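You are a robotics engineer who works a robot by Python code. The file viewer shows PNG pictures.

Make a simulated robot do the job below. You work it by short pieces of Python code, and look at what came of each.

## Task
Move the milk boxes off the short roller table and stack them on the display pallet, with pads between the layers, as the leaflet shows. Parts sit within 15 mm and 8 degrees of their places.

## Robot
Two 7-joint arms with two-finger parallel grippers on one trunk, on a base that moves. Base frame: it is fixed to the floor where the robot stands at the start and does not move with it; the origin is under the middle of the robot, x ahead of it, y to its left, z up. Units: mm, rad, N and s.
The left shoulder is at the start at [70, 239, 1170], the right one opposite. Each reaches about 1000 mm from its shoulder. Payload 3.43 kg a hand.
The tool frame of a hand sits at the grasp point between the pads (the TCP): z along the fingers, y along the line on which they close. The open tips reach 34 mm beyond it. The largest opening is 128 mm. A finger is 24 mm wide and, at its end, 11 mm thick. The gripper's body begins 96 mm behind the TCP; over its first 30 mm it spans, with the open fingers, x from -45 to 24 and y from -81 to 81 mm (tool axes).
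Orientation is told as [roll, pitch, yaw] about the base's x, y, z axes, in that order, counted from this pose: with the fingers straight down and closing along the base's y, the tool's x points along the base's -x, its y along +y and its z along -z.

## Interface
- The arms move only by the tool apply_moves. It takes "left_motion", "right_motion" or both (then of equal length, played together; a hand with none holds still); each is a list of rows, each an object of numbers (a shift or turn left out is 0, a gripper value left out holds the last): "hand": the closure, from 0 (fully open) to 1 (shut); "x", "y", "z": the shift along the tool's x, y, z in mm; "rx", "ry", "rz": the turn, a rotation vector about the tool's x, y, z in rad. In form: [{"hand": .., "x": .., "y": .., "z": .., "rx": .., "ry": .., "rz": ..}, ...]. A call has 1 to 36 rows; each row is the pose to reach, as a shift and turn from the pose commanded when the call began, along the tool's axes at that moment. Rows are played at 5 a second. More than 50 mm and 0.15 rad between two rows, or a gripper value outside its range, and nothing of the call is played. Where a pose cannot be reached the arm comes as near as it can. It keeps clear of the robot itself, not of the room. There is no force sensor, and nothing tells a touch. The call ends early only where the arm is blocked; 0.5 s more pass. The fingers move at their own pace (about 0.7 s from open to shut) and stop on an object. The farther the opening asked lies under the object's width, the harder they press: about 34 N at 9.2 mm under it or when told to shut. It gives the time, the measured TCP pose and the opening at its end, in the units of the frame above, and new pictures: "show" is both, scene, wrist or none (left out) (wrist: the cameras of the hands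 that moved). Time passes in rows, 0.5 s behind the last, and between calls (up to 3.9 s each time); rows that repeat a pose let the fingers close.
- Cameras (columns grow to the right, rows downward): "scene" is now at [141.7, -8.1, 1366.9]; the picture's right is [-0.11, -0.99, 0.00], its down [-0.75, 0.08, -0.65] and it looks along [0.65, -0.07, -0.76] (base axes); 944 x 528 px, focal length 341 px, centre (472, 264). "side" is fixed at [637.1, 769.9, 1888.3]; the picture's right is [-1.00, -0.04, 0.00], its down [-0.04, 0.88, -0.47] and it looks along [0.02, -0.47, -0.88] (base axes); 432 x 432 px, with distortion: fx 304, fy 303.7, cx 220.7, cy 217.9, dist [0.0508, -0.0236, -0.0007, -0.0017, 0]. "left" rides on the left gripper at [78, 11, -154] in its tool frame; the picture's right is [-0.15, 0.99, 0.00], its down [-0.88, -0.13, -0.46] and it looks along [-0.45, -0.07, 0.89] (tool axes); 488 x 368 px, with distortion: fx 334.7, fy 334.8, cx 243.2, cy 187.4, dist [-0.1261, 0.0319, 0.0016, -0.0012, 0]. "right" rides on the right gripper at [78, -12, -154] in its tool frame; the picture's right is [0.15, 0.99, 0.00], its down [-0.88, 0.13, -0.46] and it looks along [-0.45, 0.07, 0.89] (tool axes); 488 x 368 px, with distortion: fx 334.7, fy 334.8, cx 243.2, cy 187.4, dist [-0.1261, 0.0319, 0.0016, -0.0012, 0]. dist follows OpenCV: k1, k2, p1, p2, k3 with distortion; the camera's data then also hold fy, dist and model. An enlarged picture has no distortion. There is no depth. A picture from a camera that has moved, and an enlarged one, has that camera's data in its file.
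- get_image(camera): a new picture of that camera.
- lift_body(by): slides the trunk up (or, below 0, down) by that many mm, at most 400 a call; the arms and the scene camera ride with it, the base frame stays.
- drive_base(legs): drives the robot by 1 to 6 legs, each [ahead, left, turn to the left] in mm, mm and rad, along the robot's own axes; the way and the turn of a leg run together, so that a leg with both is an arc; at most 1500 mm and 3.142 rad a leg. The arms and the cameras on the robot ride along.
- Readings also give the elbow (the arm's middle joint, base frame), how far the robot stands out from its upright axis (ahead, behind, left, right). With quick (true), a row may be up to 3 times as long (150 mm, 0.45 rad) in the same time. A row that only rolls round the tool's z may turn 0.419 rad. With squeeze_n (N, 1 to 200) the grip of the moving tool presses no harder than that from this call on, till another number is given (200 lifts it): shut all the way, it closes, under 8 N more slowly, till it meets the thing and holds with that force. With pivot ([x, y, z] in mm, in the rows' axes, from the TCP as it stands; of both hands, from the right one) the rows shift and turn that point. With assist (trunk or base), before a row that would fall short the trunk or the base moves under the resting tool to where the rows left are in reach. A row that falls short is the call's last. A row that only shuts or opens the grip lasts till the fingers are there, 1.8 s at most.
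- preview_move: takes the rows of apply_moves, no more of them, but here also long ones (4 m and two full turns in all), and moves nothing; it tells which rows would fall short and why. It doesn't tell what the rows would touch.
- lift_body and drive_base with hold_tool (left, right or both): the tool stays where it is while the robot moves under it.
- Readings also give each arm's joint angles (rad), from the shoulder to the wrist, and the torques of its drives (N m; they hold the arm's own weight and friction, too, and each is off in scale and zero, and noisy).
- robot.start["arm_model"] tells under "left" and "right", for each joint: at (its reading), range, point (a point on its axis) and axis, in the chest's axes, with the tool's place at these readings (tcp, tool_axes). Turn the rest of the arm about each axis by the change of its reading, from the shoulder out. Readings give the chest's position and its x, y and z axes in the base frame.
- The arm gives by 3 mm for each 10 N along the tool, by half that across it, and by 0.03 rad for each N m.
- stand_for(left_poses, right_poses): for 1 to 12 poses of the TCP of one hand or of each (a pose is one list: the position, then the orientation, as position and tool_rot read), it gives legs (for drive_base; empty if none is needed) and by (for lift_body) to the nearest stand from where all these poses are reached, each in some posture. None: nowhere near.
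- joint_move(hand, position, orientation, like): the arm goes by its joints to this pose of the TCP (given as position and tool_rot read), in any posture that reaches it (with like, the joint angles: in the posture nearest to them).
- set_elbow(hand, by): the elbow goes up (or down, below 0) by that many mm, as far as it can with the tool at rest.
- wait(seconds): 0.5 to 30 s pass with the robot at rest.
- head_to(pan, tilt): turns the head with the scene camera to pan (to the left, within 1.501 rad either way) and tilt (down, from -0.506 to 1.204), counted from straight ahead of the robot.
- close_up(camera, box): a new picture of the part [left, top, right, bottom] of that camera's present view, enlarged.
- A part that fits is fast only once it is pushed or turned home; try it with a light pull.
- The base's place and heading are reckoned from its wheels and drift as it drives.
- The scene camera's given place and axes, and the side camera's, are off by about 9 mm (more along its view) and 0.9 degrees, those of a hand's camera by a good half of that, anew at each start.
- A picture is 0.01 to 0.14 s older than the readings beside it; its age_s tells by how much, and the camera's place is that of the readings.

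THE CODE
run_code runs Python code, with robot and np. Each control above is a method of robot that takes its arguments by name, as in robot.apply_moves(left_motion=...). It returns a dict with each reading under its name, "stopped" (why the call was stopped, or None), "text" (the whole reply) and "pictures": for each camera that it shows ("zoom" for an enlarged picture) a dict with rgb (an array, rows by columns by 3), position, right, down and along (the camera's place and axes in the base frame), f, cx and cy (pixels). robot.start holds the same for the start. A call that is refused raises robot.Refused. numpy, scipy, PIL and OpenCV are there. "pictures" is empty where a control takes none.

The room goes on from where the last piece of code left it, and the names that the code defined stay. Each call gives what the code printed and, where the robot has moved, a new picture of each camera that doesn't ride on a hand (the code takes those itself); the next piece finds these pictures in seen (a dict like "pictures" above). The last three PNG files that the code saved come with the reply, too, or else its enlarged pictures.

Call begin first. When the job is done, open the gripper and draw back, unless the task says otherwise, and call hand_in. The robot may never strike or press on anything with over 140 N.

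Request:
begin()

```text
The code runs in /workdir/runs/start0.
time_s: 0.0
left_position: [529.0, 342.9, 993.1]
left_tool_rot: [-0.001, 0.001, -0.001]
left_opening: 127.7
left_joint angles: [1.189, 0.956, -0.864, 2.018, 1.531, -2.011, 0.974]
left_joint torques: [17.99, 5.85, 7.87, 0.51, 0.25, 0.0, -0.3]
left_elbow: [328.0, 576.2, 1090.9]
right_position: [676.3, -58.1, 997.6]
right_tool_rot: [0.0, 0.001, 0.0]
right_opening: 128.1
right_joint angles: [1.566, 0.305, -1.374, 1.4, -1.613, 1.761, -2.051]
right_joint torques: [31.52, 0.49, 10.93, 0.68, 0.07, -0.13, 0.01]
right_elbow: [490.2, -338.3, 1171.9]
trunk travel left (down, up): [-650.0, 290.0]
robot x, y, heading: [-1.7, 2.5, -0.002]
stands out: [728.0, 299.0, 663.0, 415.0]
chest position: [5.6, 2.3, 1170.3]
chest axes: [[1.0, 0.0, -0.0044], [0.0, 1.0, -0.0012], [0.0044, 0.0012, 1.0]]
head pan, tilt: [-0.113, 0.857]
at 0 s; pictures: scene, side
```

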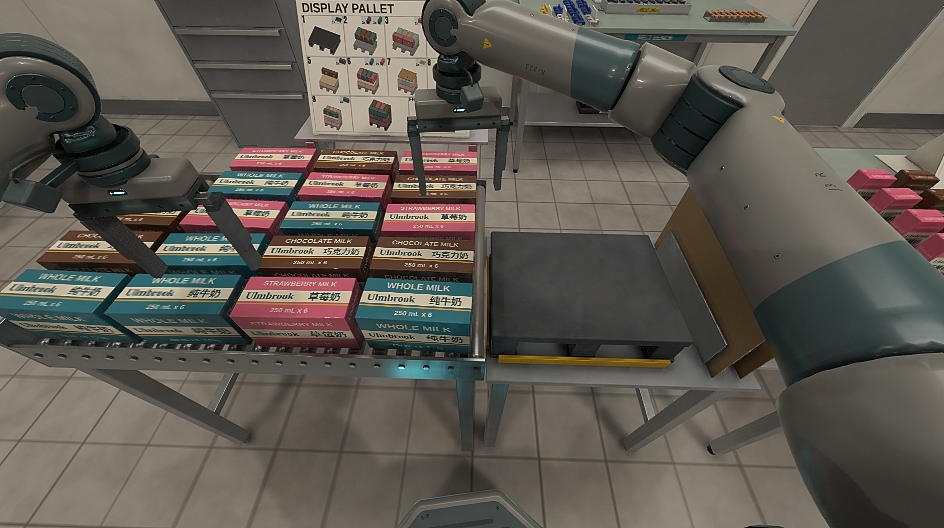

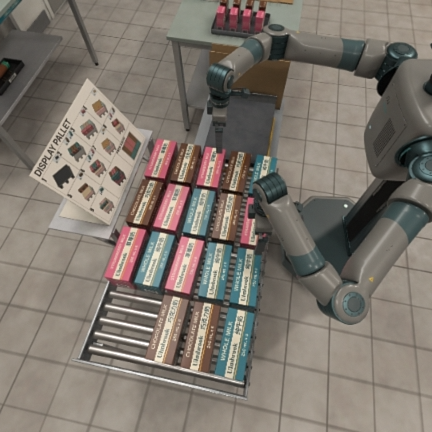

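```python
import numpy as np, cv2, json
from PIL import Image
print(robot.start.keys())
print(robot.start['arm_model'])
r=robot.close_up(camera='scene', box=[290,0,450,140])
print(r['text'])
Image.fromarray(r['pictures']['zoom']['rgb']).save('a.png')
r=robot.close_up(camera='side', box=[20,70,160,230])
Image.fromarray(r['pictures']['zoom']['rgb']).save('b.png')
```

```text
dict_keys(['stopped', 'text', 'time_s', 'left_position', 'left_tool_rot', 'left_opening', 'left_joint angles', 'left_joint torques', 'left_elbow', 'right_position', 'right_tool_rot', 'right_opening', 'right_joint angles', 'right_joint torques', 'right_elbow', 'trunk travel left (down, up)', 'robot x, y, heading', 'stands out', 'chest position', 'chest axes', 'head pan, tilt', 'pictures', 'arm_model'])
{'left': {'at': [1.1877, 0.95696, -0.86324, 2.01812, 1.5303, -2.01062, 0.97354], 'range': [[-1.15192, 2.96706], [-0.40143, 2.56563], [-2.56563, 2.56563], [0.03491, 2.51327], [-2.86234, 2.86234], [-2.00713, 2.00713], [-3.00197, 3.00197]], 'point': [[64.8, 161.9, 0.8], [64.8, 238.1, 0.9], [133.6, 343.2, -26.3], [320.8, 574.1, -77.7], [402.5, 511.3, -32.5], [518.2, 339.9, 65.7], [518.7, 340.0, 10.7]], 'axis': [[0.0, -1.0, -0.0012], [0.3696, -0.0011, 0.9292], [-0.5352, -0.8177, 0.212], [0.2127, -0.3733, -0.903], [-0.5055, 0.7488, -0.4287], [-0.8269, -0.5623, -0.0072], [-0.0077, -0.0015, 1.0]], 'slides': [False, False, False, False, False, False, False], 'tcp': [520.1, 340.2, -170.3], 'tool_axes': [[-1.0, 0.0001, -0.0077], [0.0001, 1.0, 0.0015], [0.0077, 0.0015, -1.0]]}, 'right': {'at': [1.56573, 0.30613, -1.37375, 1.40045, -1.61234, 1.76104, -2.05129], 'range': [[-1.15192, 2.96706], [-0.40143, 2.56563], [-2.56563, 2.56563], [0.03491, 2.51327], [-2.86234, 2.86234], [-2.00713, 2.00713], [-3.00197, 3.00197]], 'point':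 [[64.8, -164.7, 0.5], [64.8, -240.8, 0.4], [187.4, -279.5, 0.2], [482.9, -339.4, 6.4], [560.8, -260.5, 26.1], [664.4, -61.3, 70.4], [664.9, -61.2, 15.4]], 'axis': [[0.0, -1.0, -0.0012], [-0.0007, 0.0012, -1.0], [0.9535, -0.3013, -0.001], [-0.0583, -0.1878, 0.9805], [0.4529, 0.8703, 0.1936], [-0.8864, 0.4628, -0.0065], [0.0079, 0.0011, -1.0]], 'slides': [False, False, False, False, False, False, False], 'tcp': [666.3, -61.0, -165.6], 'tool_axes': [[-1.0, 0.0006, -0.0079], [0.0006, 1.0, 0.0011], [0.0079, 0.0011, -1.0]]}}
3.77 times; it has an f, cx and cy of its own
at 0 s; pictures: a.png, b.png
```

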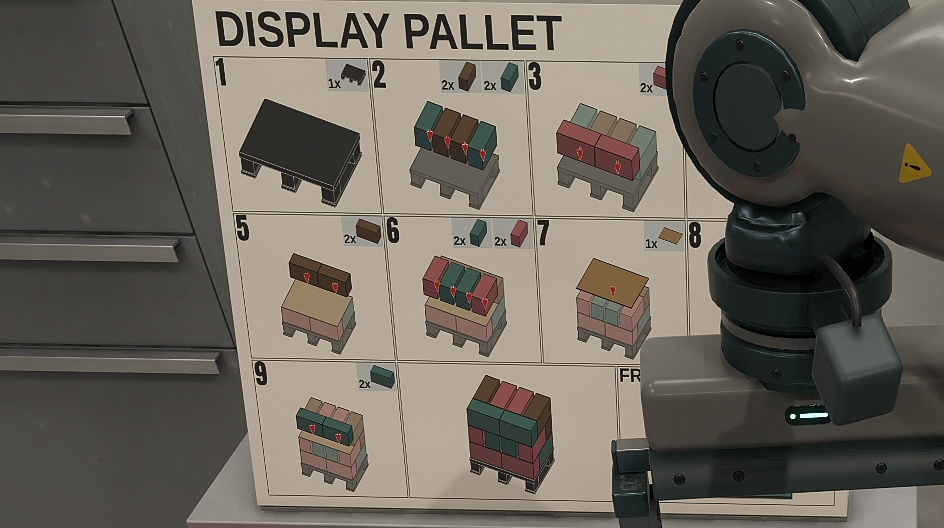

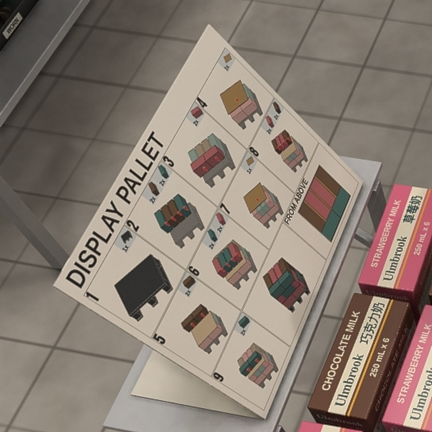

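```python
from scipy.spatial.transform import Rotation as Rot
R0=np.diag([-1.,1.,-1.])
def rpy2R(rpy): return Rot.from_euler('xyz',rpy).as_matrix()@R0
def R2rpy(R): return Rot.from_matrix(R@R0).as_euler('xyz')
S={'r':robot.start}
def upd(r):
    if 'left_position' in r: S['r']=r
    return r
def pose(h):
    r=S['r']; return np.array(r[h+'_position'],float), rpy2R(r[h+'_tool_rot'])
def brief(r=None):
    r=r or S['r']
    print('t',r['time_s'],'stopped',r['stopped'])
    for h in ('left','right'):
        print(' ',h,r[h+'_position'],r[h+'_tool_rot'],'open',r[h+'_opening'],'q',r[h+'_joint angles'],'elb',r[h+'_elbow'])
    print('  base',r['robot x, y, heading'],'chest',r['chest position'])
def mkrows(h,wps,step=45,astep=0.13,p0=None,Rs=None):
    # wps: list of (pos,R or None,hand or None)
    if p0 is None: p0,Rs=pose(h)
    rows=[];pc,Rc=p0.copy(),Rs.copy()
    for w in wps:
        p=pc if w[0] is None else np.array(w[0],float)
        R=Rc if (len(w)<2 or w[1] is None) else w[1]
        g=w[2] if len(w)>2 else None
        st=w[3] if len(w)>3 else step
        rv=Rot.from_matrix(Rc.T@R).as_rotvec()
        n=max(1,int(np.ceil(np.linalg.norm(p-pc)/st)),int(np.ceil(np.linalg.norm(rv)/astep)))
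        for i in range(1,n+1):
            t=i/n
            pi=pc+(p-pc)*t; Ri=Rc@Rot.from_rotvec(rv*t).as_matrix()
            d=Rs.T@(pi-p0); v=Rot.from_matrix(Rs.T@Ri).as_rotvec()
            row=dict(x=float(d[0]),y=float(d[1]),z=float(d[2]),rx=float(v[0]),ry=float(v[1]),rz=float(v[2]))
            if g is not None: row['hand']=float(g)
            rows.append(row)
        pc,Rc=p,R
    return rows
def mv(h,wps,show=None,step=45,astep=0.13,**kw):
    rows=mkrows(h,wps,step,astep)
    assert len(rows)<=36,len(rows)
    a={h+'_motion':rows}; a.update(kw)
    if show: a['show']=show
    r=upd(robot.apply_moves(**a))
    if r['stopped']: print('STOPPED',r['stopped'])
    return r
def prev(h,wps,step=45):
    rows=mkrows(h,wps,step)
    r=robot.preview_move(**{h+'_motion':rows}); return r['text']
def save(pic,name): Image.fromarray(pic['rgb']).save(name)
def zoom(cam,box,name=None):
    r=robot.close_up(camera=cam,box=box); p=r['pictures']['zoom']
    if name: save(p,name)
    return p
def img(cam,name=None):
    r=robot.get_image(camera=cam); p=r['pictures'][cam]
    if name: save(p,name)
    return p
print(prev('right',[([620,-300,1120],None)]))
r=mv('right',[([620,-300,1120],None)])
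print(r['text'])
p=zoom('scene',[290,0,490,140],'a.png')
print({k:v for k,v in p.items() if k!='rgb'})
p=img('right','b.png')
print({k:v for k,v in p.items() if k!='rgb'})
```

```text
every row is in reach
time_s: 2.9
left_position: [528.1, 342.0, 994.0]
left_tool_rot: [-0.001, 0.001, -0.001]
left_opening: 127.7
left_joint angles: [1.189, 0.956, -0.862, 2.014, 1.532, -2.012, 0.972]
left_joint torques: [18.08, 5.64, 7.94, 1.09, 0.31, 0.03, -0.13]
left_elbow: [323.7, 578.5, 1087.8]
right_position: [617.6, -306.1, 1119.7]
right_tool_rot: [0.0, 0.001, 0.0]
right_opening: 128.1
right_joint angles: [1.894, 0.808, -1.552, 1.621, -1.332, 1.81, -2.297]
right_joint torques: [25.43, -3.98, 10.23, -1.36, -0.18, -0.01, 0.07]
right_elbow: [372.9, -526.5, 1270.9]
right joints allow a turn about the tool's z of: [5.411, -0.698]
trunk travel left (down, up): [-650.0, 290.0]
robot x, y, heading: [-1.7, 2.5, -0.002]
stands out: [673.0, 299.0, 662.0, 601.0]
chest position: [5.0, -0.1, 1168.6]
chest axes: [[1.0, 0.0, -0.004], [0.0, 1.0, -0.0003], [0.004, 0.0003, 1.0]]
head pan, tilt: [-0.113, 0.857]
{'position': array([ 141.1,   -9.4, 1366. ]), 'right': array([-1.132e-01, -9.936e-01,  7.000e-04]), 'down': array([-0.7539,  0.0854, -0.6514]), 'along': array([ 0.6471, -0.0742, -0.7588]), 'f': 1287.5, 'cx': 781.3, 'cy': 995.7, 'age_s': 0.043}
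{'position': array([ 539.5, -315.8, 1273.6]), 'right': array([-0.1466,  0.9892, -0.0023]), 'down': array([0.8811, 0.1317, 0.4541]), 'along': array([ 0.4495,  0.0645, -0.891 ]), 'f': 334.7, 'cx': 243.2, 'cy': 187.4, 'fy': 334.8, 'dist': array([-0.1261,  0.0319,  0.0016, -0.0012,  0.    ]), 'model': 'radial', 'age_s': 0.05}
at 3 s; pictures: scene, side, a.png, b.png
```

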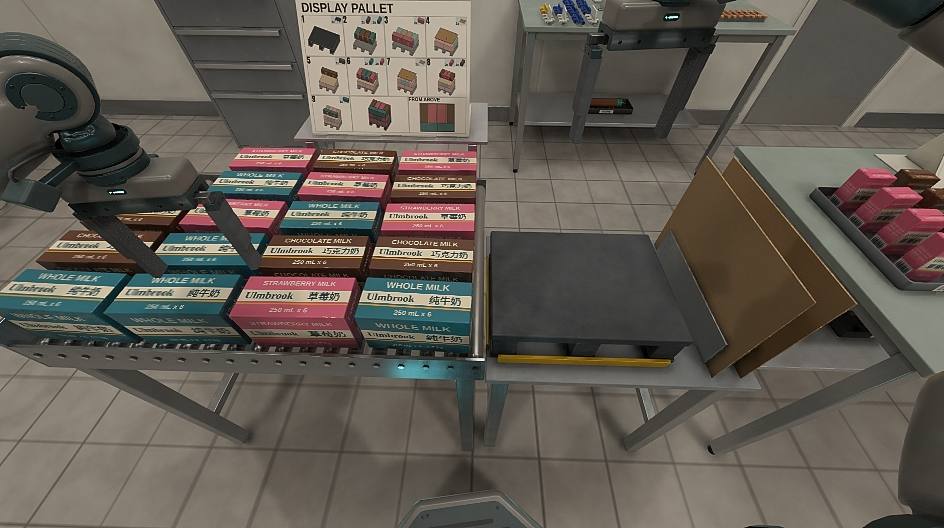

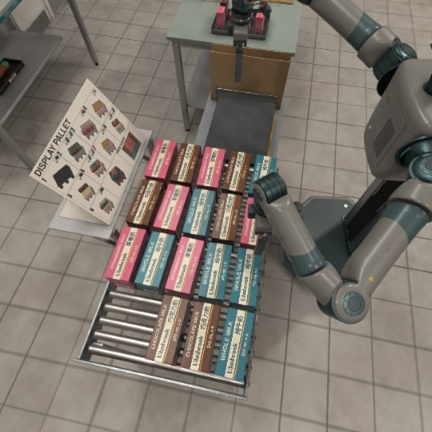

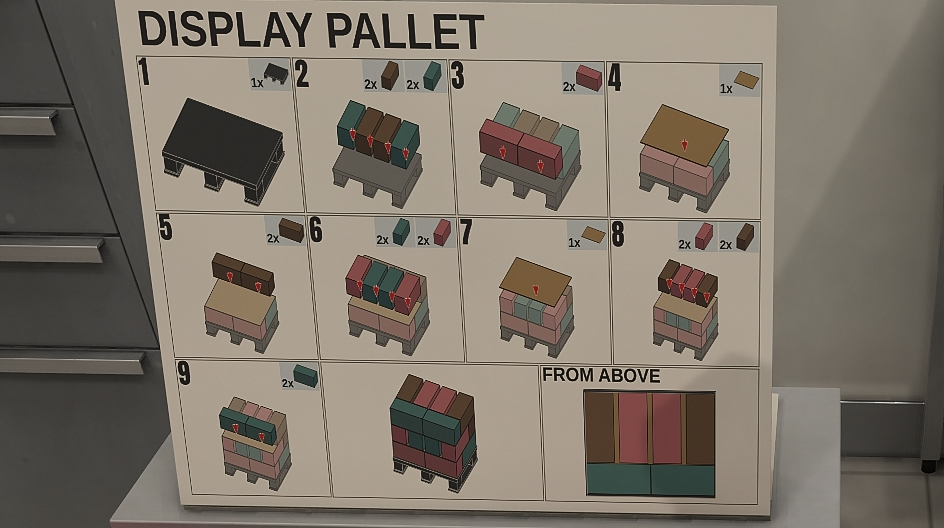

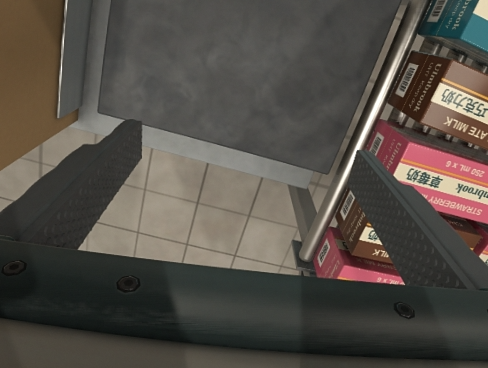

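```python
zoom('scene',[340,10,470,60],'a.png')
zoom('scene',[305,52,470,100],'b.png')
zoom('scene',[360,90,470,138],'c.png')
```

```text
at 3 s; pictures: a.png, b.png, c.png
```

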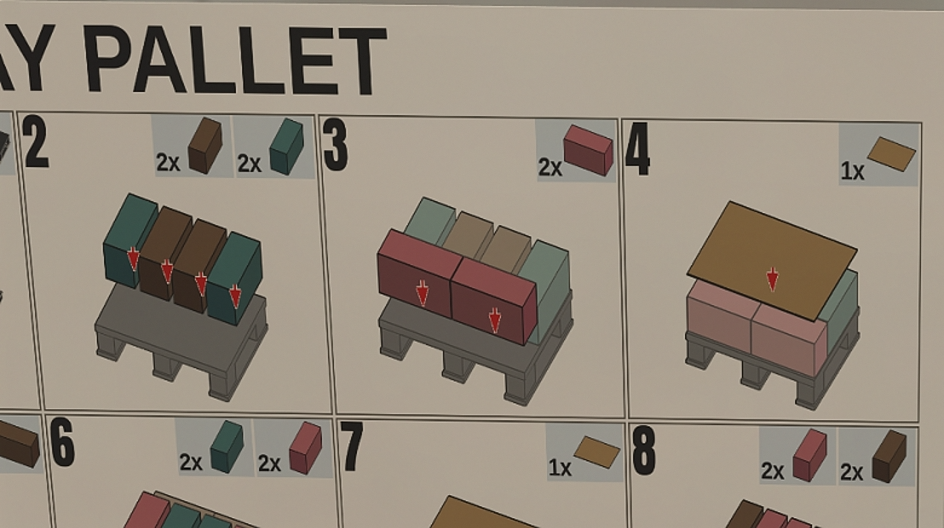

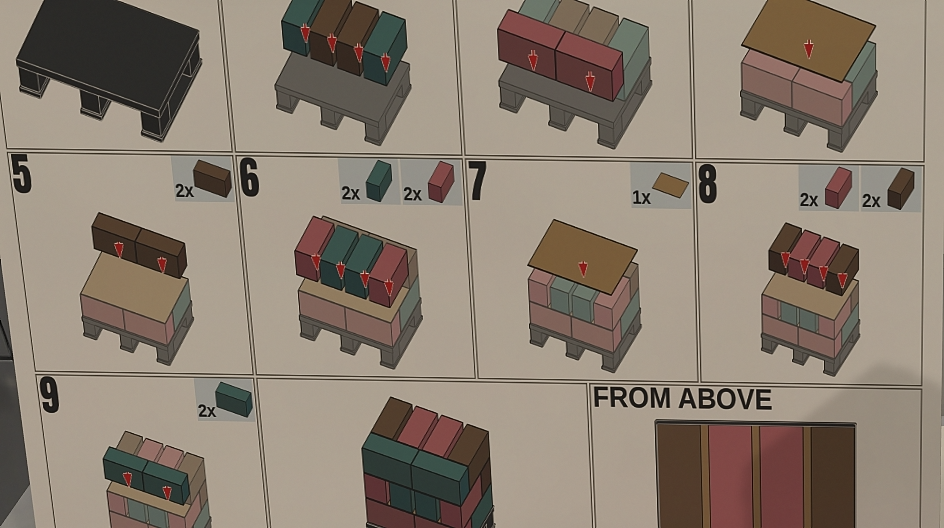

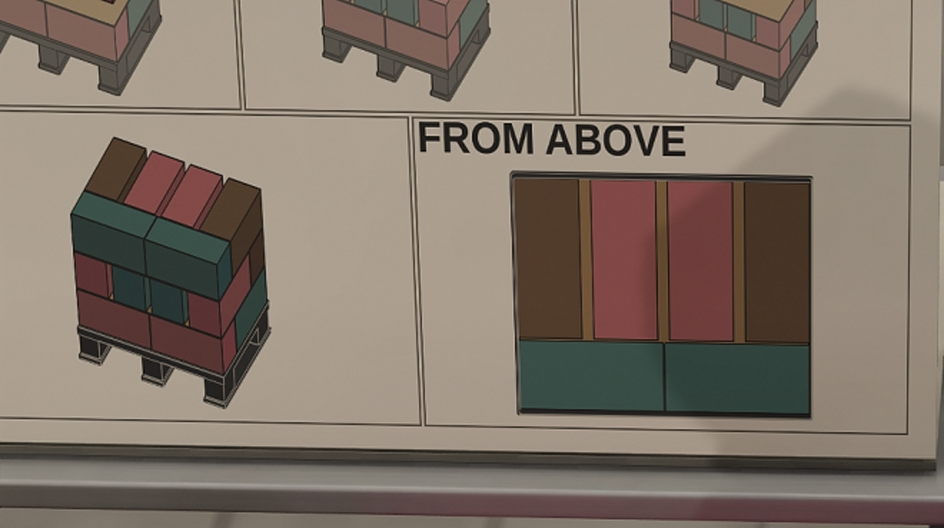

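```python
def ray(p,uv):
    u,v=uv
    if 'dist' in p and p['dist'] is not None:
        K=np.array([[p['f'],0,p['cx']],[0,p.get('fy',p['f']),p['cy']],[0,0,1.]])
        n=cv2.undistortPointsIter(np.array([[[u,v]]],float),K,np.array(p['dist'],float),None,None,(cv2.TERM_CRITERIA_COUNT|cv2.TERM_CRITERIA_EPS,50,1e-9))[0,0]
    else: n=np.array([(u-p['cx'])/p['f'],(v-p['cy'])/p['f']])
    d=np.array(p['right'])*n[0]+np.array(p['down'])*n[1]+np.array(p['along'])
    return np.array(p['position'],float),d/np.linalg.norm(d)
def onz(p,uv,z):
    o,d=ray(p,uv); return o+d*(z-o[2])/d[2]
def proj(p,X):
    X=np.atleast_2d(np.array(X,float))-np.array(p['position'])
    c=np.stack([X@p['right'],X@p['down'],X@p['along']],1)
    n=c[:,:2]/c[:,2:]
    if 'dist' in p and p['dist'] is not None:
        k1,k2,p1,p2,k3=p['dist']; x,y=n.T; r2=x*x+y*y; f=1+k1*r2+k2*r2**2+k3*r2**3
        n=np.stack([x*f+2*p1*x*y+p2*(r2+2*x*x),y*f+p1*(r2+2*y*y)+2*p2*x*y],1)
    return np.stack([n[:,0]*p['f']+p['cx'],n[:,1]*p.get('fy',p['f'])+p['cy']],1)
def tri(obs):
    A=np.zeros((3,3));b=np.zeros(3);rs=[ray(p,uv) for p,uv in obs]
    for o,d in rs:
        M=np.eye(3)-np.outer(d,d);A+=M;b+=M@o
    X=np.linalg.solve(A,b)
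    return X,[round(float(np.linalg.norm(np.cross(X-o,d))),1) for o,d in rs]
np.set_printoptions(precision=3,suppress=True,linewidth=160)
print(prev('left',[([480,560,1150],None)]))
r=mv('left',[([480,560,1150],None)]); brief()
r=upd(robot.head_to(pan=0.0,tilt=0.95)); 
P0=r['pictures']['scene']
pa=zoom('scene',[0,60,560,380],'a.png')
pb=zoom('scene',[480,100,944,380],'b.png')
pc=zoom('side',[60,60,330,420],'c.png')
```

```text
every row is in reach
t 5.6 stopped None
  left [478.6, 558.1, 1150.7] [-0.001, 0.001, -0.001] open 127.7 q [2.115, 1.326, -1.628, 1.693, 1.772, -2.018, 0.408] elb [189.3, 650.7, 1236.7]
  right [617.3, -305.8, 1119.8] [0.0, 0.001, 0.0] open 128.1 q [1.901, 0.808, -1.562, 1.621, -1.328, 1.803, -2.299] elb [371.8, -525.9, 1276.0]
  base [-1.7, 2.5, -0.002] chest [4.7, 0.9, 1169.4]
at 7 s; pictures: scene, side, a.png, b.png, c.png
```

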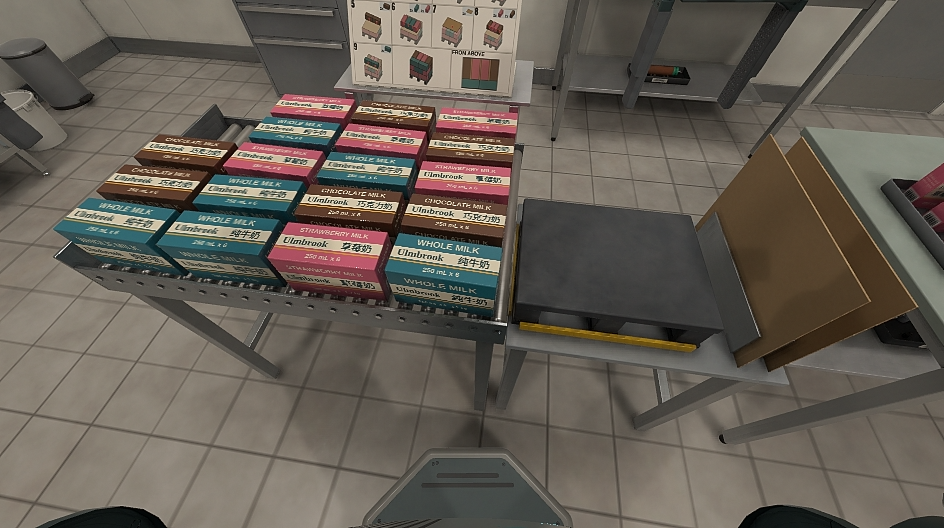

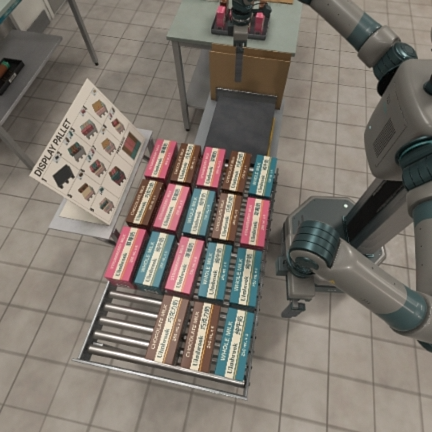

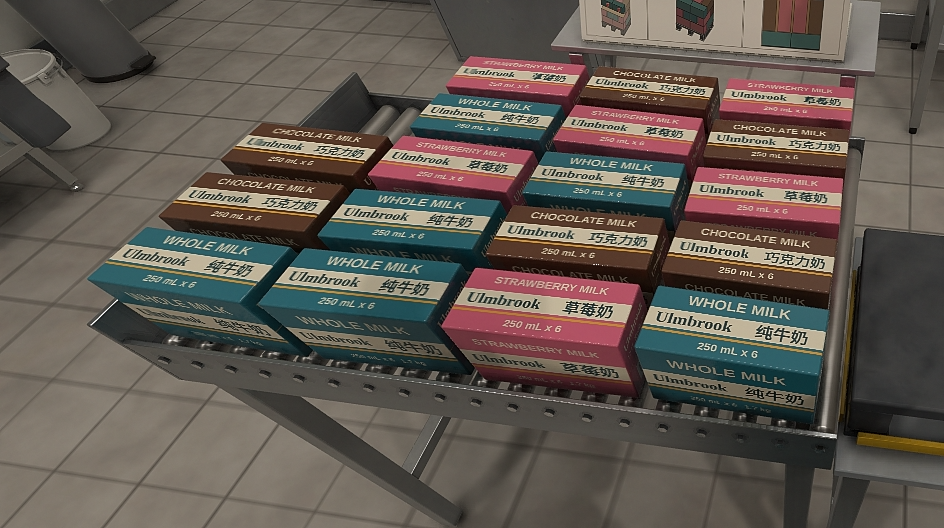

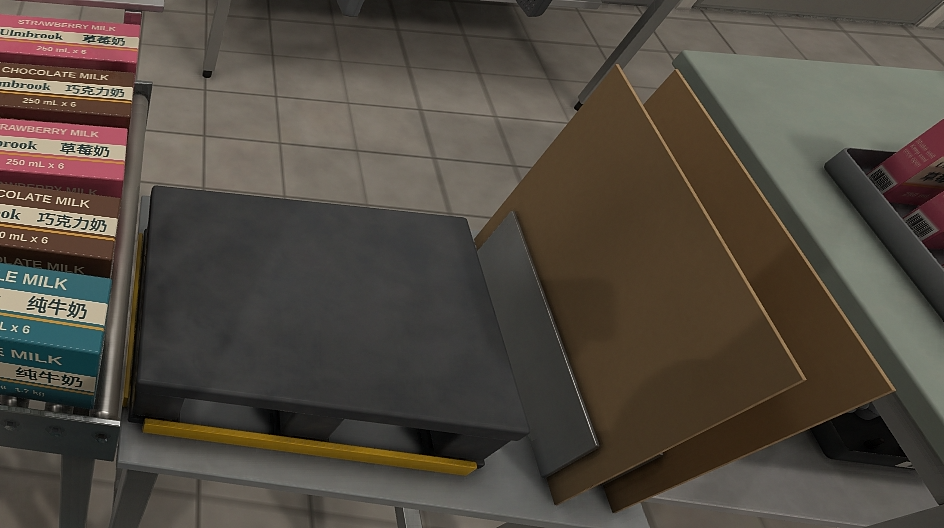

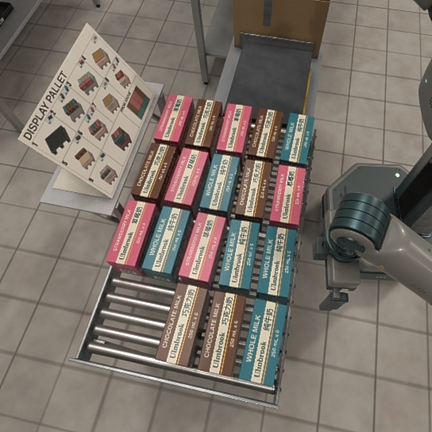

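```python
pa=zoom('scene',[250,190,530,346],'a.png')
pc=zoom('side',[195,30,305,140],'c.png')
pd=zoom('side',[190,140,290,260],'d.png')
```

```text
at 7 s; pictures: a.png, c.png, d.png
```

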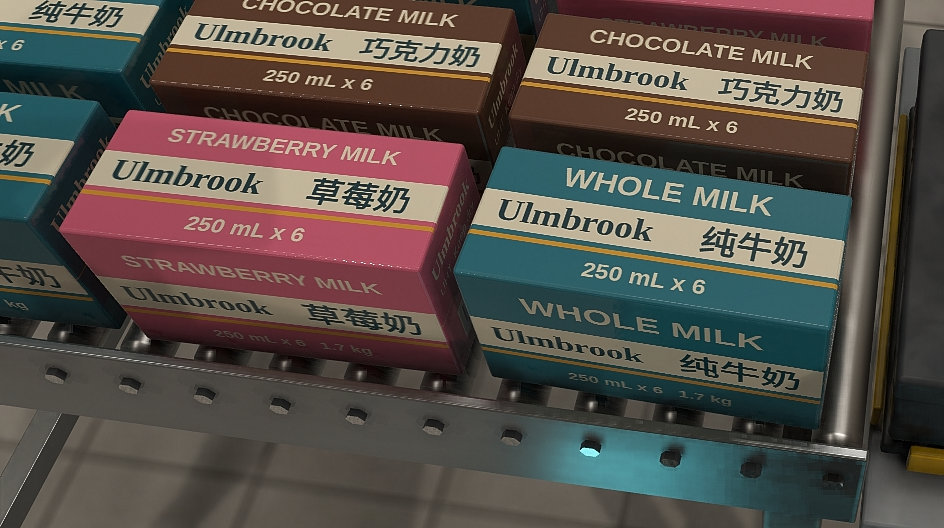

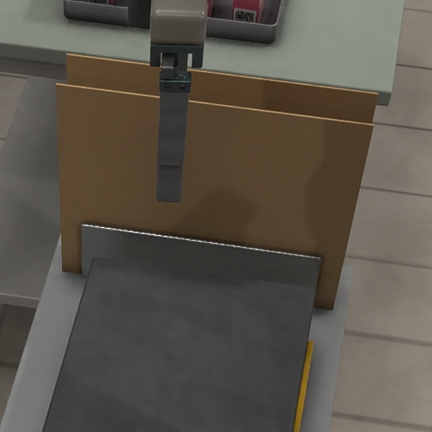

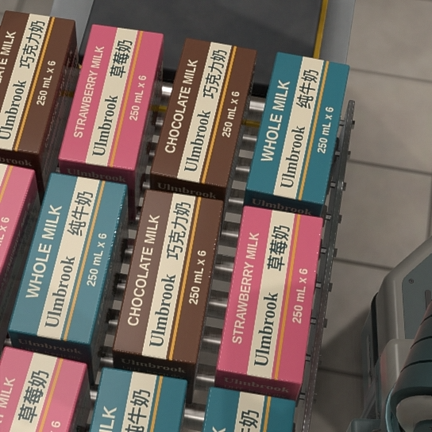

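```python
# teal box top corners: far-left, far-right, near-right, near-left
for a,d in [((502,147),(277,53)),((852,197),(349,65)),((835,331),(323,204)),((453,272),(246,191)),
            ((128,110),(245,206)),((464,144),(245,206)),((419,272),(322,217)),((59,229),(302,385))]:
    print(a,*tri([(pa,a),(pd,d)]))
print('pad',tri([(pb,(617,65)),(pc,(57,84))]),tri([(pb,(806,379)),(pc,(373,125))]))
print('pad2',tri([(pb,(677,69)),(pc,(67,54))]),tri([(pb,(895,391)),(pc,(378,94))]))
print('padbot',tri([(pb,(556,505)),(pc,(332,309))]))
print('pallet',tri([(pb,(466,218)),(pc,(92,258))]),tri([(pb,(528,432)),(pc,(316,279))]))
print('plate',tri([(pb,(513,211)),(pc,(82,225))]),tri([(pb,(599,446)),(pc,(321,257))]))
```

```text
(502, 147) [500.274  76.2   998.025] [54.5, 54.5]
(852, 197) [454.979 -35.399 931.747] [16.2, 16.2]
(835, 331) [475.334 -12.512 734.943] [52.7, 52.7]
(453, 272) [523.428 136.528 852.254] [44.5, 44.5]
(128, 110) [526.514 248.239 990.775] [54.2, 54.2]
(464, 144) [552.452 149.604 884.216] [9.9, 9.9]
(419, 272) [468.982 159.595 883.934] [10.9, 10.9]
(59, 229) [494.881 351.255 882.262] [9.0, 9.0]
pad (array([ 752.449, -612.646,  955.6  ]), [11.6, 11.6]) (array([ 368.942, -559.429,  951.428]), [10.7, 10.7])
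pad2 (array([ 743.976, -672.041,  956.211]), [11.4, 11.4]) (array([ 359.474, -620.169,  950.066]), [11.0, 11.0])
padbot (array([ 368.921, -546.403,  680.996]), [11.5, 11.5])
pallet (array([ 704.506, -528.319,  769.838]), [11.4, 11.4]) (array([ 409.301, -476.056,  785.559]), [17.3, 17.3])
plate (array([ 721.975, -598.524,  764.238]), [11.3, 11.3]) (array([ 398.958, -549.401,  765.569]), [11.2, 11.2])
at 7 s; pictures: none, as the robot has not moved
```

```python
for a,d in [((852,197),(277,53)),((835,331),(349,65)),((453,272),(323,204)),((502,147),(246,191)),((128,110),(216,371))]:
    print(a,*tri([(pa,a),(pd,d)]))
A=-0.138
def uvz(X): return np.array([X[0]*np.cos(A)+X[1]*np.sin(A),-X[0]*np.sin(A)+X[1]*np.cos(A),X[2]])
for n,uv in [('roller leg R',(481,410)),('roller leg L',(273,377)),('pal leg L',(499,407)),('pal leg R',(640,428)),('green leg',(722,441))]:
    print(n,uvz(onz(P0,uv,0)))
r=upd(robot.head_to(pan=0.0,tilt=1.2))
save(r['pictures']['scene'],'a.png')
zoom('side',[240,130,432,330],'b.png')
```

```text
(852, 197) [516.967 -60.684 882.995] [10.0, 10.0]
(835, 331) [433.634 -47.649 883.212] [9.6, 9.6]
(453, 272) [468.106 142.857 884.19 ] [10.1, 10.1]
(502, 147) [551.571 129.26  882.479] [9.7, 9.7]
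(128, 110) [579.371 341.452 881.869] [10.4, 10.4]
roller leg R [430.586  26.001   0.   ]
roller leg L [438.741 855.061   0.   ]
pal leg L [450.49  -39.777   0.   ]
pal leg R [ 449.412 -555.016    0.   ]
green leg [ 446.169 -838.918    0.   ]
at 8 s; pictures: scene, side, a.png, b.png
```

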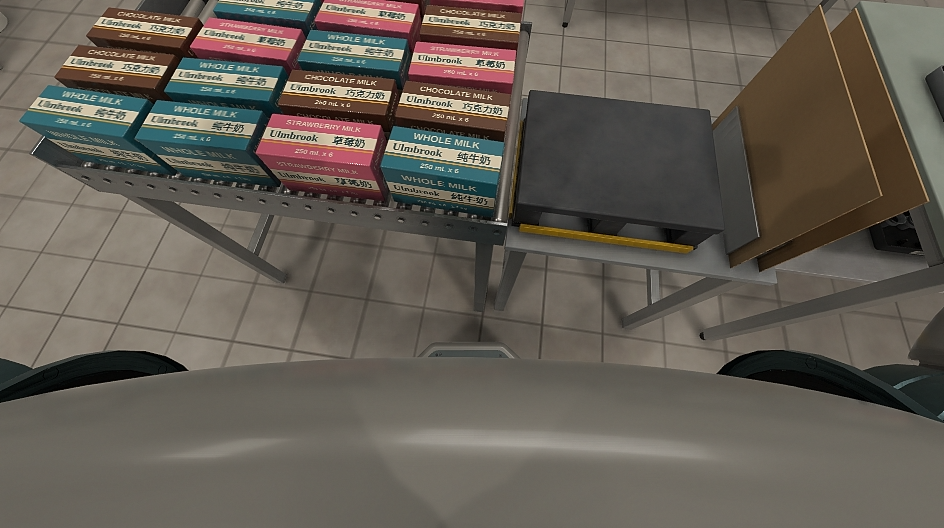

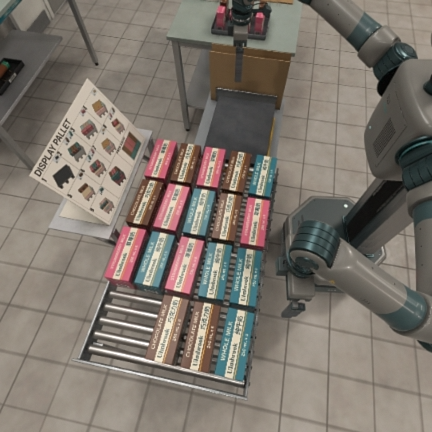

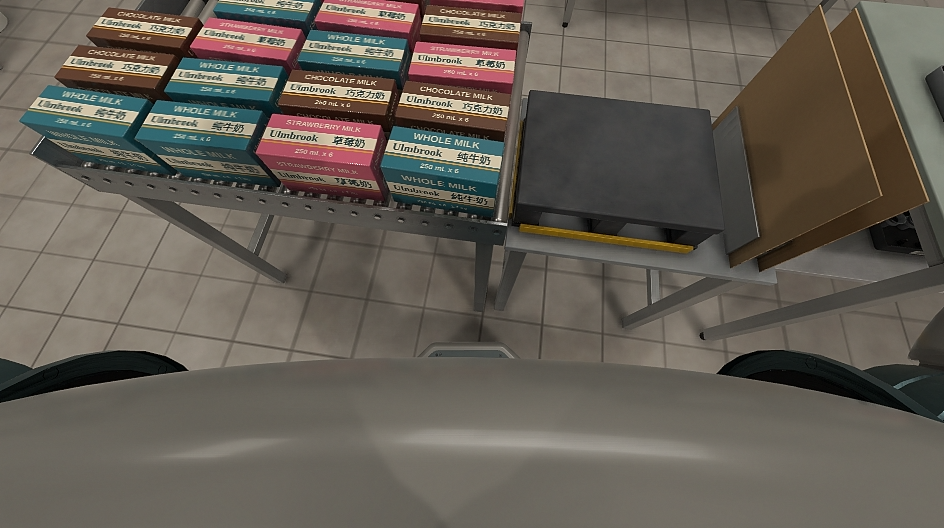

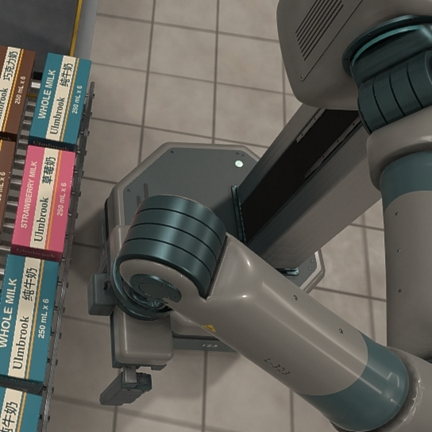

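```python
r=upd(robot.head_to(pan=0.0,tilt=0.9))
def Rt(yaw,pitch=0,roll=0): return rpy2R([roll,pitch,yaw])
CAL={'right':[],'left':[]}
def snap(h):
    r=robot.get_image(camera=h); p=r['pictures'][h]
    pos,R=pose(h); p=dict(p); p['tcp']=pos; p['R']=R
    return p
poses=[([640,-50,1080],Rt(0)),([680,80,1020],Rt(0.3)),([660,60,1060],Rt(-0.6)),([650,0,1040],Rt(-1.2)),([640,20,1000],Rt(-1.7)),([640,40,1120],Rt(-1.7,0,0.25)),([580,60,1060],Rt(-2.4)),([560,60,1080],Rt(-3.0))]
for i,(p,R) in enumerate(poses):
    t=prev('right',[(p,R)])
    if 'every row is in reach' not in t: print(i,t); continue
    r=mv('right',[(p,R)])
    upd(robot.wait(seconds=0.5))
    c=snap('right'); CAL['right'].append(c)
    print(i,S['r']['right_position'],S['r']['right_tool_rot'],S['r']['right_joint angles'],c['R'].T@(c['position']-c['tcp']))
def mosaic(ims,name,nc=3):
    ims=list(ims)
    while len(ims)%nc: ims.append(np.zeros_like(ims[0]))
    Image.fromarray(np.vstack([np.hstack(ims[i:i+nc]) for i in range(0,len(ims),nc)])).save(name)
mosaic([c['rgb'] for c in CAL['right']],'a.png')
```

```text
0 [638.5, -44.5, 1080.9] [0.0, 0.001, 0.0] [1.834, 0.318, -1.573, 1.471, -1.332, 1.674, -1.976] [  76.654  -12.3   -153.623]
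1 [681.8, 80.1, 1019.1] [0.0, 0.0, 0.294] [1.728, 0.002, -1.59, 1.094, -1.424, 1.621, -2.342] [  79.712  -11.703 -156.   ]
2 [661.0, 59.5, 1061.3] [0.002, -0.001, -0.595] [1.808, 0.068, -1.611, 1.215, -1.346, 1.627, -1.398] [  78.803  -12.56  -153.504]
3 [648.0, 0.0, 1040.3] [0.002, 0.0, -1.195] [1.806, 0.223, -1.658, 1.407, -1.342, 1.571, -0.771] [  75.72   -13.141 -153.727]
4 [641.3, 18.3, 1001.2] [-0.003, -0.006, -1.707] [1.801, 0.183, -1.737, 1.414, -1.328, 1.491, -0.232] [  76.31   -11.445 -152.427]
5 [638.5, 41.0, 1117.6] [0.253, 0.005, -1.696] [1.993, 0.159, -1.684, 1.504, -1.405, 1.52, -0.117] [  75.27   -11.881 -153.795]
6 [580.2, 59.7, 1061.1] [0.003, -0.007, -2.399] [1.932, 0.134, -1.726, 1.527, -1.208, 1.491, 0.607] [  75.906  -11.683 -153.571]
7 [561.3, 59.1, 1079.8] [-0.004, 0.001, -3.004] [2.009, 0.141, -1.768, 1.581, -1.136, 1.44, 1.23] [  78.524  -11.769 -153.176]
at 27 s; pictures: scene, side, a.png
```

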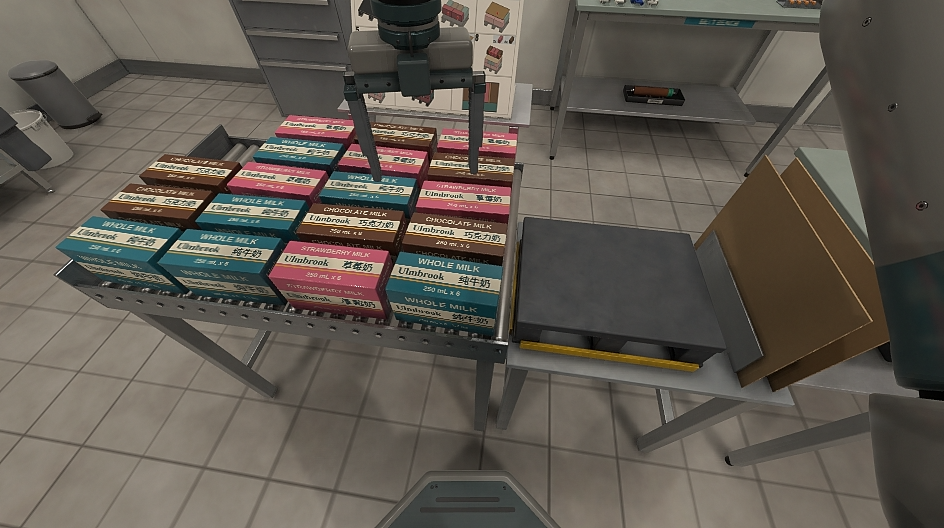

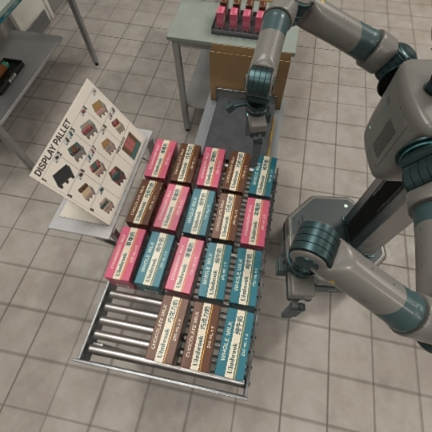

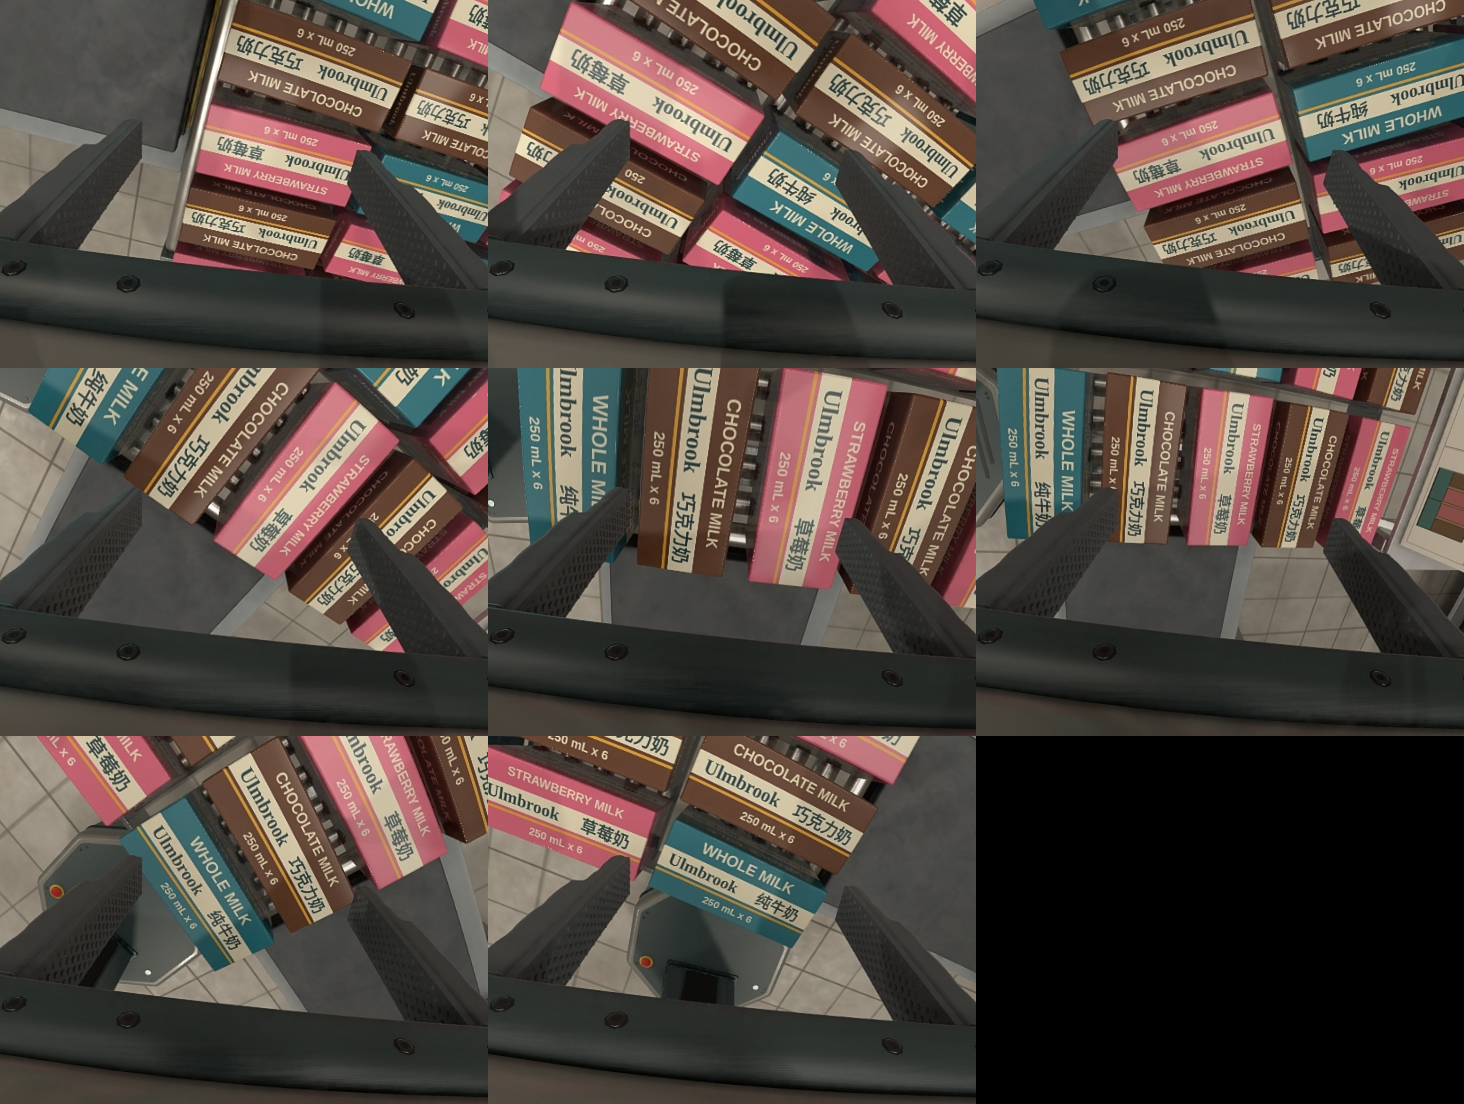

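```python
from scipy.optimize import least_squares
def rect(p,x0,x1,y0,y1,z,s=1.0,ang=0.0):
    # top view: image up = +x', image left = +y' (frame turned by ang)
    xs=np.arange(x1,x0,-s); ys=np.arange(y1,y0,-s)
    U,V=np.meshgrid(xs,ys,indexing='ij')
    X=np.stack([U*np.cos(ang)-V*np.sin(ang),U*np.sin(ang)+V*np.cos(ang),np.full_like(U,z)],-1).reshape(-1,3)
    uv=proj(p,X)
    D=X-p['position']; dep=D@p['along']
    rr=np.hypot(D@p['right'],D@p['down'])/np.maximum(dep,1e-6)
    uv[(dep<1)|(rr>2.0 if 'dist' not in p else rr>1.3)]=-100
    uv=uv.reshape(len(xs),len(ys),2).astype(np.float32)
    im=cv2.remap(p['rgb'],uv[...,0],uv[...,1],cv2.INTER_CUBIC)
    H,W=p['rgb'].shape[:2]
    m=(uv[...,0]>2)&(uv[...,0]<W-3)&(uv[...,1]>2)&(uv[...,1]<H-3)
    return im,m,uv
def handmask(h,op=128):
    m=np.ones((368,488),np.uint8)
    if h=='right':
        cv2.fillPoly(m,[np.array([[0,200],[70,140],[125,112],[148,118],[148,170],[80,245],[405,275],[350,190],[352,143],[380,150],[488,255],[488,368],[0,368]])],0)
    return m
sift=cv2.SIFT_create(contrastThreshold=0.03)
def feats(p,mask=None,z=883,reg=(350,1100,-150,800),s=0.7):
    im,m,uv=rect(p,*reg,z,s)
    if mask is not None: m=m&(cv2.remap(mask,uv[...,0],uv[...,1],cv2.INTER_NEAREST)>0)
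    m=cv2.erode(m.astype(np.uint8),np.ones((9,9)))
    k,d=sift.detectAndCompute(cv2.cvtColor(im,cv2.COLOR_RGB2GRAY),m)
    pts=np.array([q.pt for q in k])
    XY=np.stack([reg[1]-pts[:,1]*s,reg[3]-pts[:,0]*s],1)
    px=proj(p,np.c_[XY,np.full(len(XY),z)])
    return XY,px,d
def match(f1,f2,tol=25):
    D=np.linalg.norm(f1[0][:,None]-f2[0][None],axis=2)
    E=np.sqrt(np.maximum((f1[2]**2).sum(1)[:,None]+(f2[2]**2).sum(1)[None]-2*f1[2]@f2[2].T,0))
    E[D>tol]=1e4
    j=E.argmin(1); s=np.sort(E,1); i=np.arange(len(j))
    ok=(s[:,0]<220)&(s[:,0]<0.7*s[:,1])&(E.argmin(0)[j]==i)
    i,j=i[ok],j[ok]
    if len(i)<12: return [],[]
    H,inl=cv2.findHomography(f1[0][i],f2[0][j],cv2.RANSAC,1.5)
    if H is None: return [],[]
    inl=inl.ravel()>0
    return i[inl],j[inl]
F=[feats(c,handmask('right')) for c in CAL['right']]
M=[]
for a in range(len(F)):
    for b in range(a+1,len(F)):
        i,j=match(F[a],F[b])
        if len(i)>=12:
            M.append((a,b,F[a][1][i],F[b][1][j])); print(a,b,len(i),(F[a][0][i]-F[b][0][j]).mean(0))
```

```text
0 1 460 [-1.327 -1.679]
0 2 764 [-3.815 -7.929]
0 3 552 [-6.767 -7.469]
0 4 523 [-12.757  -8.626]
0 5 551 [-11.871  -7.51 ]
0 6 484 [-14.77   -7.225]
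0 7 330 [-16.328  -0.752]
1 2 649 [-2.49  -6.244]
1 3 440 [-5.469 -5.77 ]
1 4 362 [-11.087  -6.717]
1 5 312 [-10.547  -5.908]
1 6 306 [-13.523  -5.47 ]
1 7 199 [-15.094   0.877]
2 3 589 [-2.96   0.557]
2 4 553 [-8.886 -0.667]
2 5 631 [-8.105  0.404]
2 6 457 [-11.054   0.556]
2 7 311 [-12.554   6.94 ]
3 4 527 [-6.083 -1.255]
3 5 567 [-5.021 -0.055]
3 6 557 [-8.174 -0.033]
3 7 341 [-9.587  6.393]
4 5 577 [1.613 0.923]
4 6 597 [-1.676  1.149]
4 7 371 [-2.612  7.296]
5 6 556 [-3.782  0.009]
5 7 393 [-5.535  6.327]
6 7 622 [-1.6    6.321]
at 27 s; pictures: none, as the robot has not moved
```

```python
def camR(p): return np.stack([p['right'],p['down'],p['along']],1)
def corr(p,x):
    q=dict(p); R=camR(p)
    U,_,Vt=np.linalg.svd(R); R=U@Vt
    q['position']=p['position']+R@x[:3]
    R2=R@Rot.from_rotvec(x[3:6]).as_matrix()
    q['right'],q['down'],q['along']=R2.T
    return q
def norms(p,px):
    px=np.asarray(px,float)
    if 'dist' in p and p['dist'] is not None:
        K=np.array([[p['f'],0,p['cx']],[0,p.get('fy',p['f']),p['cy']],[0,0,1.]])
        n=cv2.undistortPointsIter(px.reshape(-1,1,2),K,np.array(p['dist'],float),None,None,(3,50,1e-9))[:,0]
    else: n=(px-[p['cx'],p['cy']])/p['f']
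    return np.c_[n,np.ones(len(n))]
def hit(p,n,z):
    d=n@camR(p).T; o=p['position']
    return o+d*((z-o[2])/d[:,2])[:,None]
rng=np.random.default_rng(0)
def fit_he(C,M,percam=False):
    MM=[]
    for a,b,pa_,pb_ in M:
        k=rng.choice(len(pa_),min(60,len(pa_)),replace=False)
        MM.append((a,b,norms(C[a],pa_[k]),norms(C[b],pb_[k])))
    def res(x):
        cs=[corr(c,x[:6]) for c in C]
        if percam: cs=[corr(c,x[7+6*i:13+6*i]) for i,c in enumerate(cs)]
        out=[(hit(cs[a],na,x[6])-hit(cs[b],nb,x[6]))[:,:2].ravel() for a,b,na,nb in MM]
        out.append(x[:3]/5*3); out.append(x[3:6]/0.009*3)
        if percam: out.append((x[7:].reshape(-1,6)/np.array([1,1,1,.002,.002,.002])*3).ravel())
        return np.concatenate(out)
    x0=np.r_[np.zeros(6),883,np.zeros(6*len(C) if percam else 0)]
    s=least_squares(res,x0,loss='soft_l1',x_scale=np.r_[1,1,1,.002,.002,.002,1,np.tile([1,1,1,.002,.002,.002],len(C) if percam else 0)])
    print(s.x[:7],'rms',np.sqrt(np.mean(s.fun**2)))
    if percam: print(s.x[7:].reshape(-1,6)*[1,1,1,1000,1000,1000])
    return s.x
x1=fit_he(CAL['right'],M); x2=fit_he(CAL['right'],M,True)
# from tcp readings
Rm=np.mean([c['R'].T@camR(c) for c in CAL['right']],0); tm=np.mean([c['R'].T@(c['position']-c['tcp']) for c in CAL['right']],0)
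print(Rm,tm)
for c in CAL['right']: print(Rot.from_matrix(Rm.T@c['R'].T@camR(c)).as_rotvec()*1000)
C2=[]
for c in CAL['right']:
    q=dict(c); q['position']=c['tcp']+c['R']@tm; q['right'],q['down'],q['along']=(c['R']@Rm).T; C2.append(q)
x3=fit_he(C2,M)
```

```text
[ -3.807   4.993   0.673  -0.003  -0.003   0.012 873.018] rms 0.939320102689224
[ -1.194   3.806   1.628  -0.006  -0.006   0.003 873.333] rms 0.29101930810312376
[[ 0.028  0.156 -0.411 -0.689  0.36  -0.535]
 [-0.844 -0.123  1.326  0.198 -0.225 -1.572]
 [-0.084  0.067  0.002  0.028 -0.056 -0.438]
 [ 1.255 -0.162  0.043  0.209  0.163  0.531]
 [-0.658  0.065 -1.468  0.085 -1.586  0.686]
 [ 0.09  -1.054 -0.173  0.778  0.17   0.592]
 [ 0.765  0.283  0.132 -0.546  0.25   1.25 ]
 [-0.095  0.172  0.628 -0.255 -0.124 -0.564]]
[[ 0.147 -0.88  -0.451]
 [ 0.989  0.131  0.066]
 [ 0.001 -0.456  0.89 ]] [  77.112  -12.06  -153.728]
[ 2.44  -1.858  0.782]
[-2.137  1.103  0.565]
[-1.312 -0.057  0.287]
[0.052 0.48  0.972]
[ 0.753  3.055 -0.89 ]
[ 0.682 -1.668 -0.333]
[ 1.523 -1.235 -1.785]
[-2.002  0.181  0.403]
[  0.766   3.614   0.799  -0.006  -0.013   0.007 874.138] rms 0.6971238680653633
at 27 s; pictures: none, as the robot has not moved
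```

```python
poses=[([560,20,1060],Rt(-2.4,0.3,0)),([600,40,1040],Rt(-1.7,-0.35,0)),([600,60,1040],Rt(-1.7,0.35,-0.2)),([620,100,1040],Rt(-1.7,0,0.45)),([640,60,1030],Rt(-1.0,0,-0.35)),([600,60,1050],Rt(-0.14,0.4,0)),([640,60,1050],Rt(-0.14,-0.3,0.3)),([560,100,1000],Rt(-0.14,0,0))]
for i,(p,R) in enumerate(poses):
    t=prev('right',[(p,R)])
    if 'every row is in reach' not in t: print(i,t); continue
    r=mv('right',[(p,R)])
    upd(robot.wait(seconds=0.5))
    c=snap('right'); CAL['right'].append(c)
    print(i,S['r']['right_position'],S['r']['right_tool_rot'])
r=mv('right',[([560,100,1100],None),([560,-330,1150],Rt(A))])
SC=[]
for pan,tilt in [(0.0,0.9),(0.4,0.8),(-0.4,0.8),(0.0,0.6)]:
    upd(robot.head_to(pan=pan,tilt=tilt)); p=img('scene')
    uv=proj(p,[[430,-60,873],[430,350,873],[800,-100,873],[800,350,873]])
    b=[max(0,uv[:,0].min()-10),max(0,uv[:,1].min()-10),min(944,uv[:,0].max()+10),min(528,uv[:,1].max()+10)]
    SC.append(zoom('scene',[int(v) for v in b]))
mosaic([c['rgb'] for c in SC],'a.png',2)
```

```text
0 [559.6, 20.1, 1059.7] [0.002, 0.3, -2.401]
1 [599.7, 40.7, 1040.7] [-0.004, -0.348, -1.698]
2 [601.6, 59.3, 1039.2] [-0.198, 0.352, -1.696]
3 [618.5, 100.4, 1042.2] [0.453, 0.003, -1.697]
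4 [641.5, 59.7, 1028.3] [-0.353, -0.002, -1.003]
5 [599.9, 60.4, 1051.3] [-0.004, 0.4, -0.143]
6 [638.8, 61.5, 1048.2] [0.304, -0.301, -0.137]
7 [559.3, 99.4, 1000.1] [-0.003, -0.001, -0.145]
at 54 s; pictures: scene, side, a.png
```

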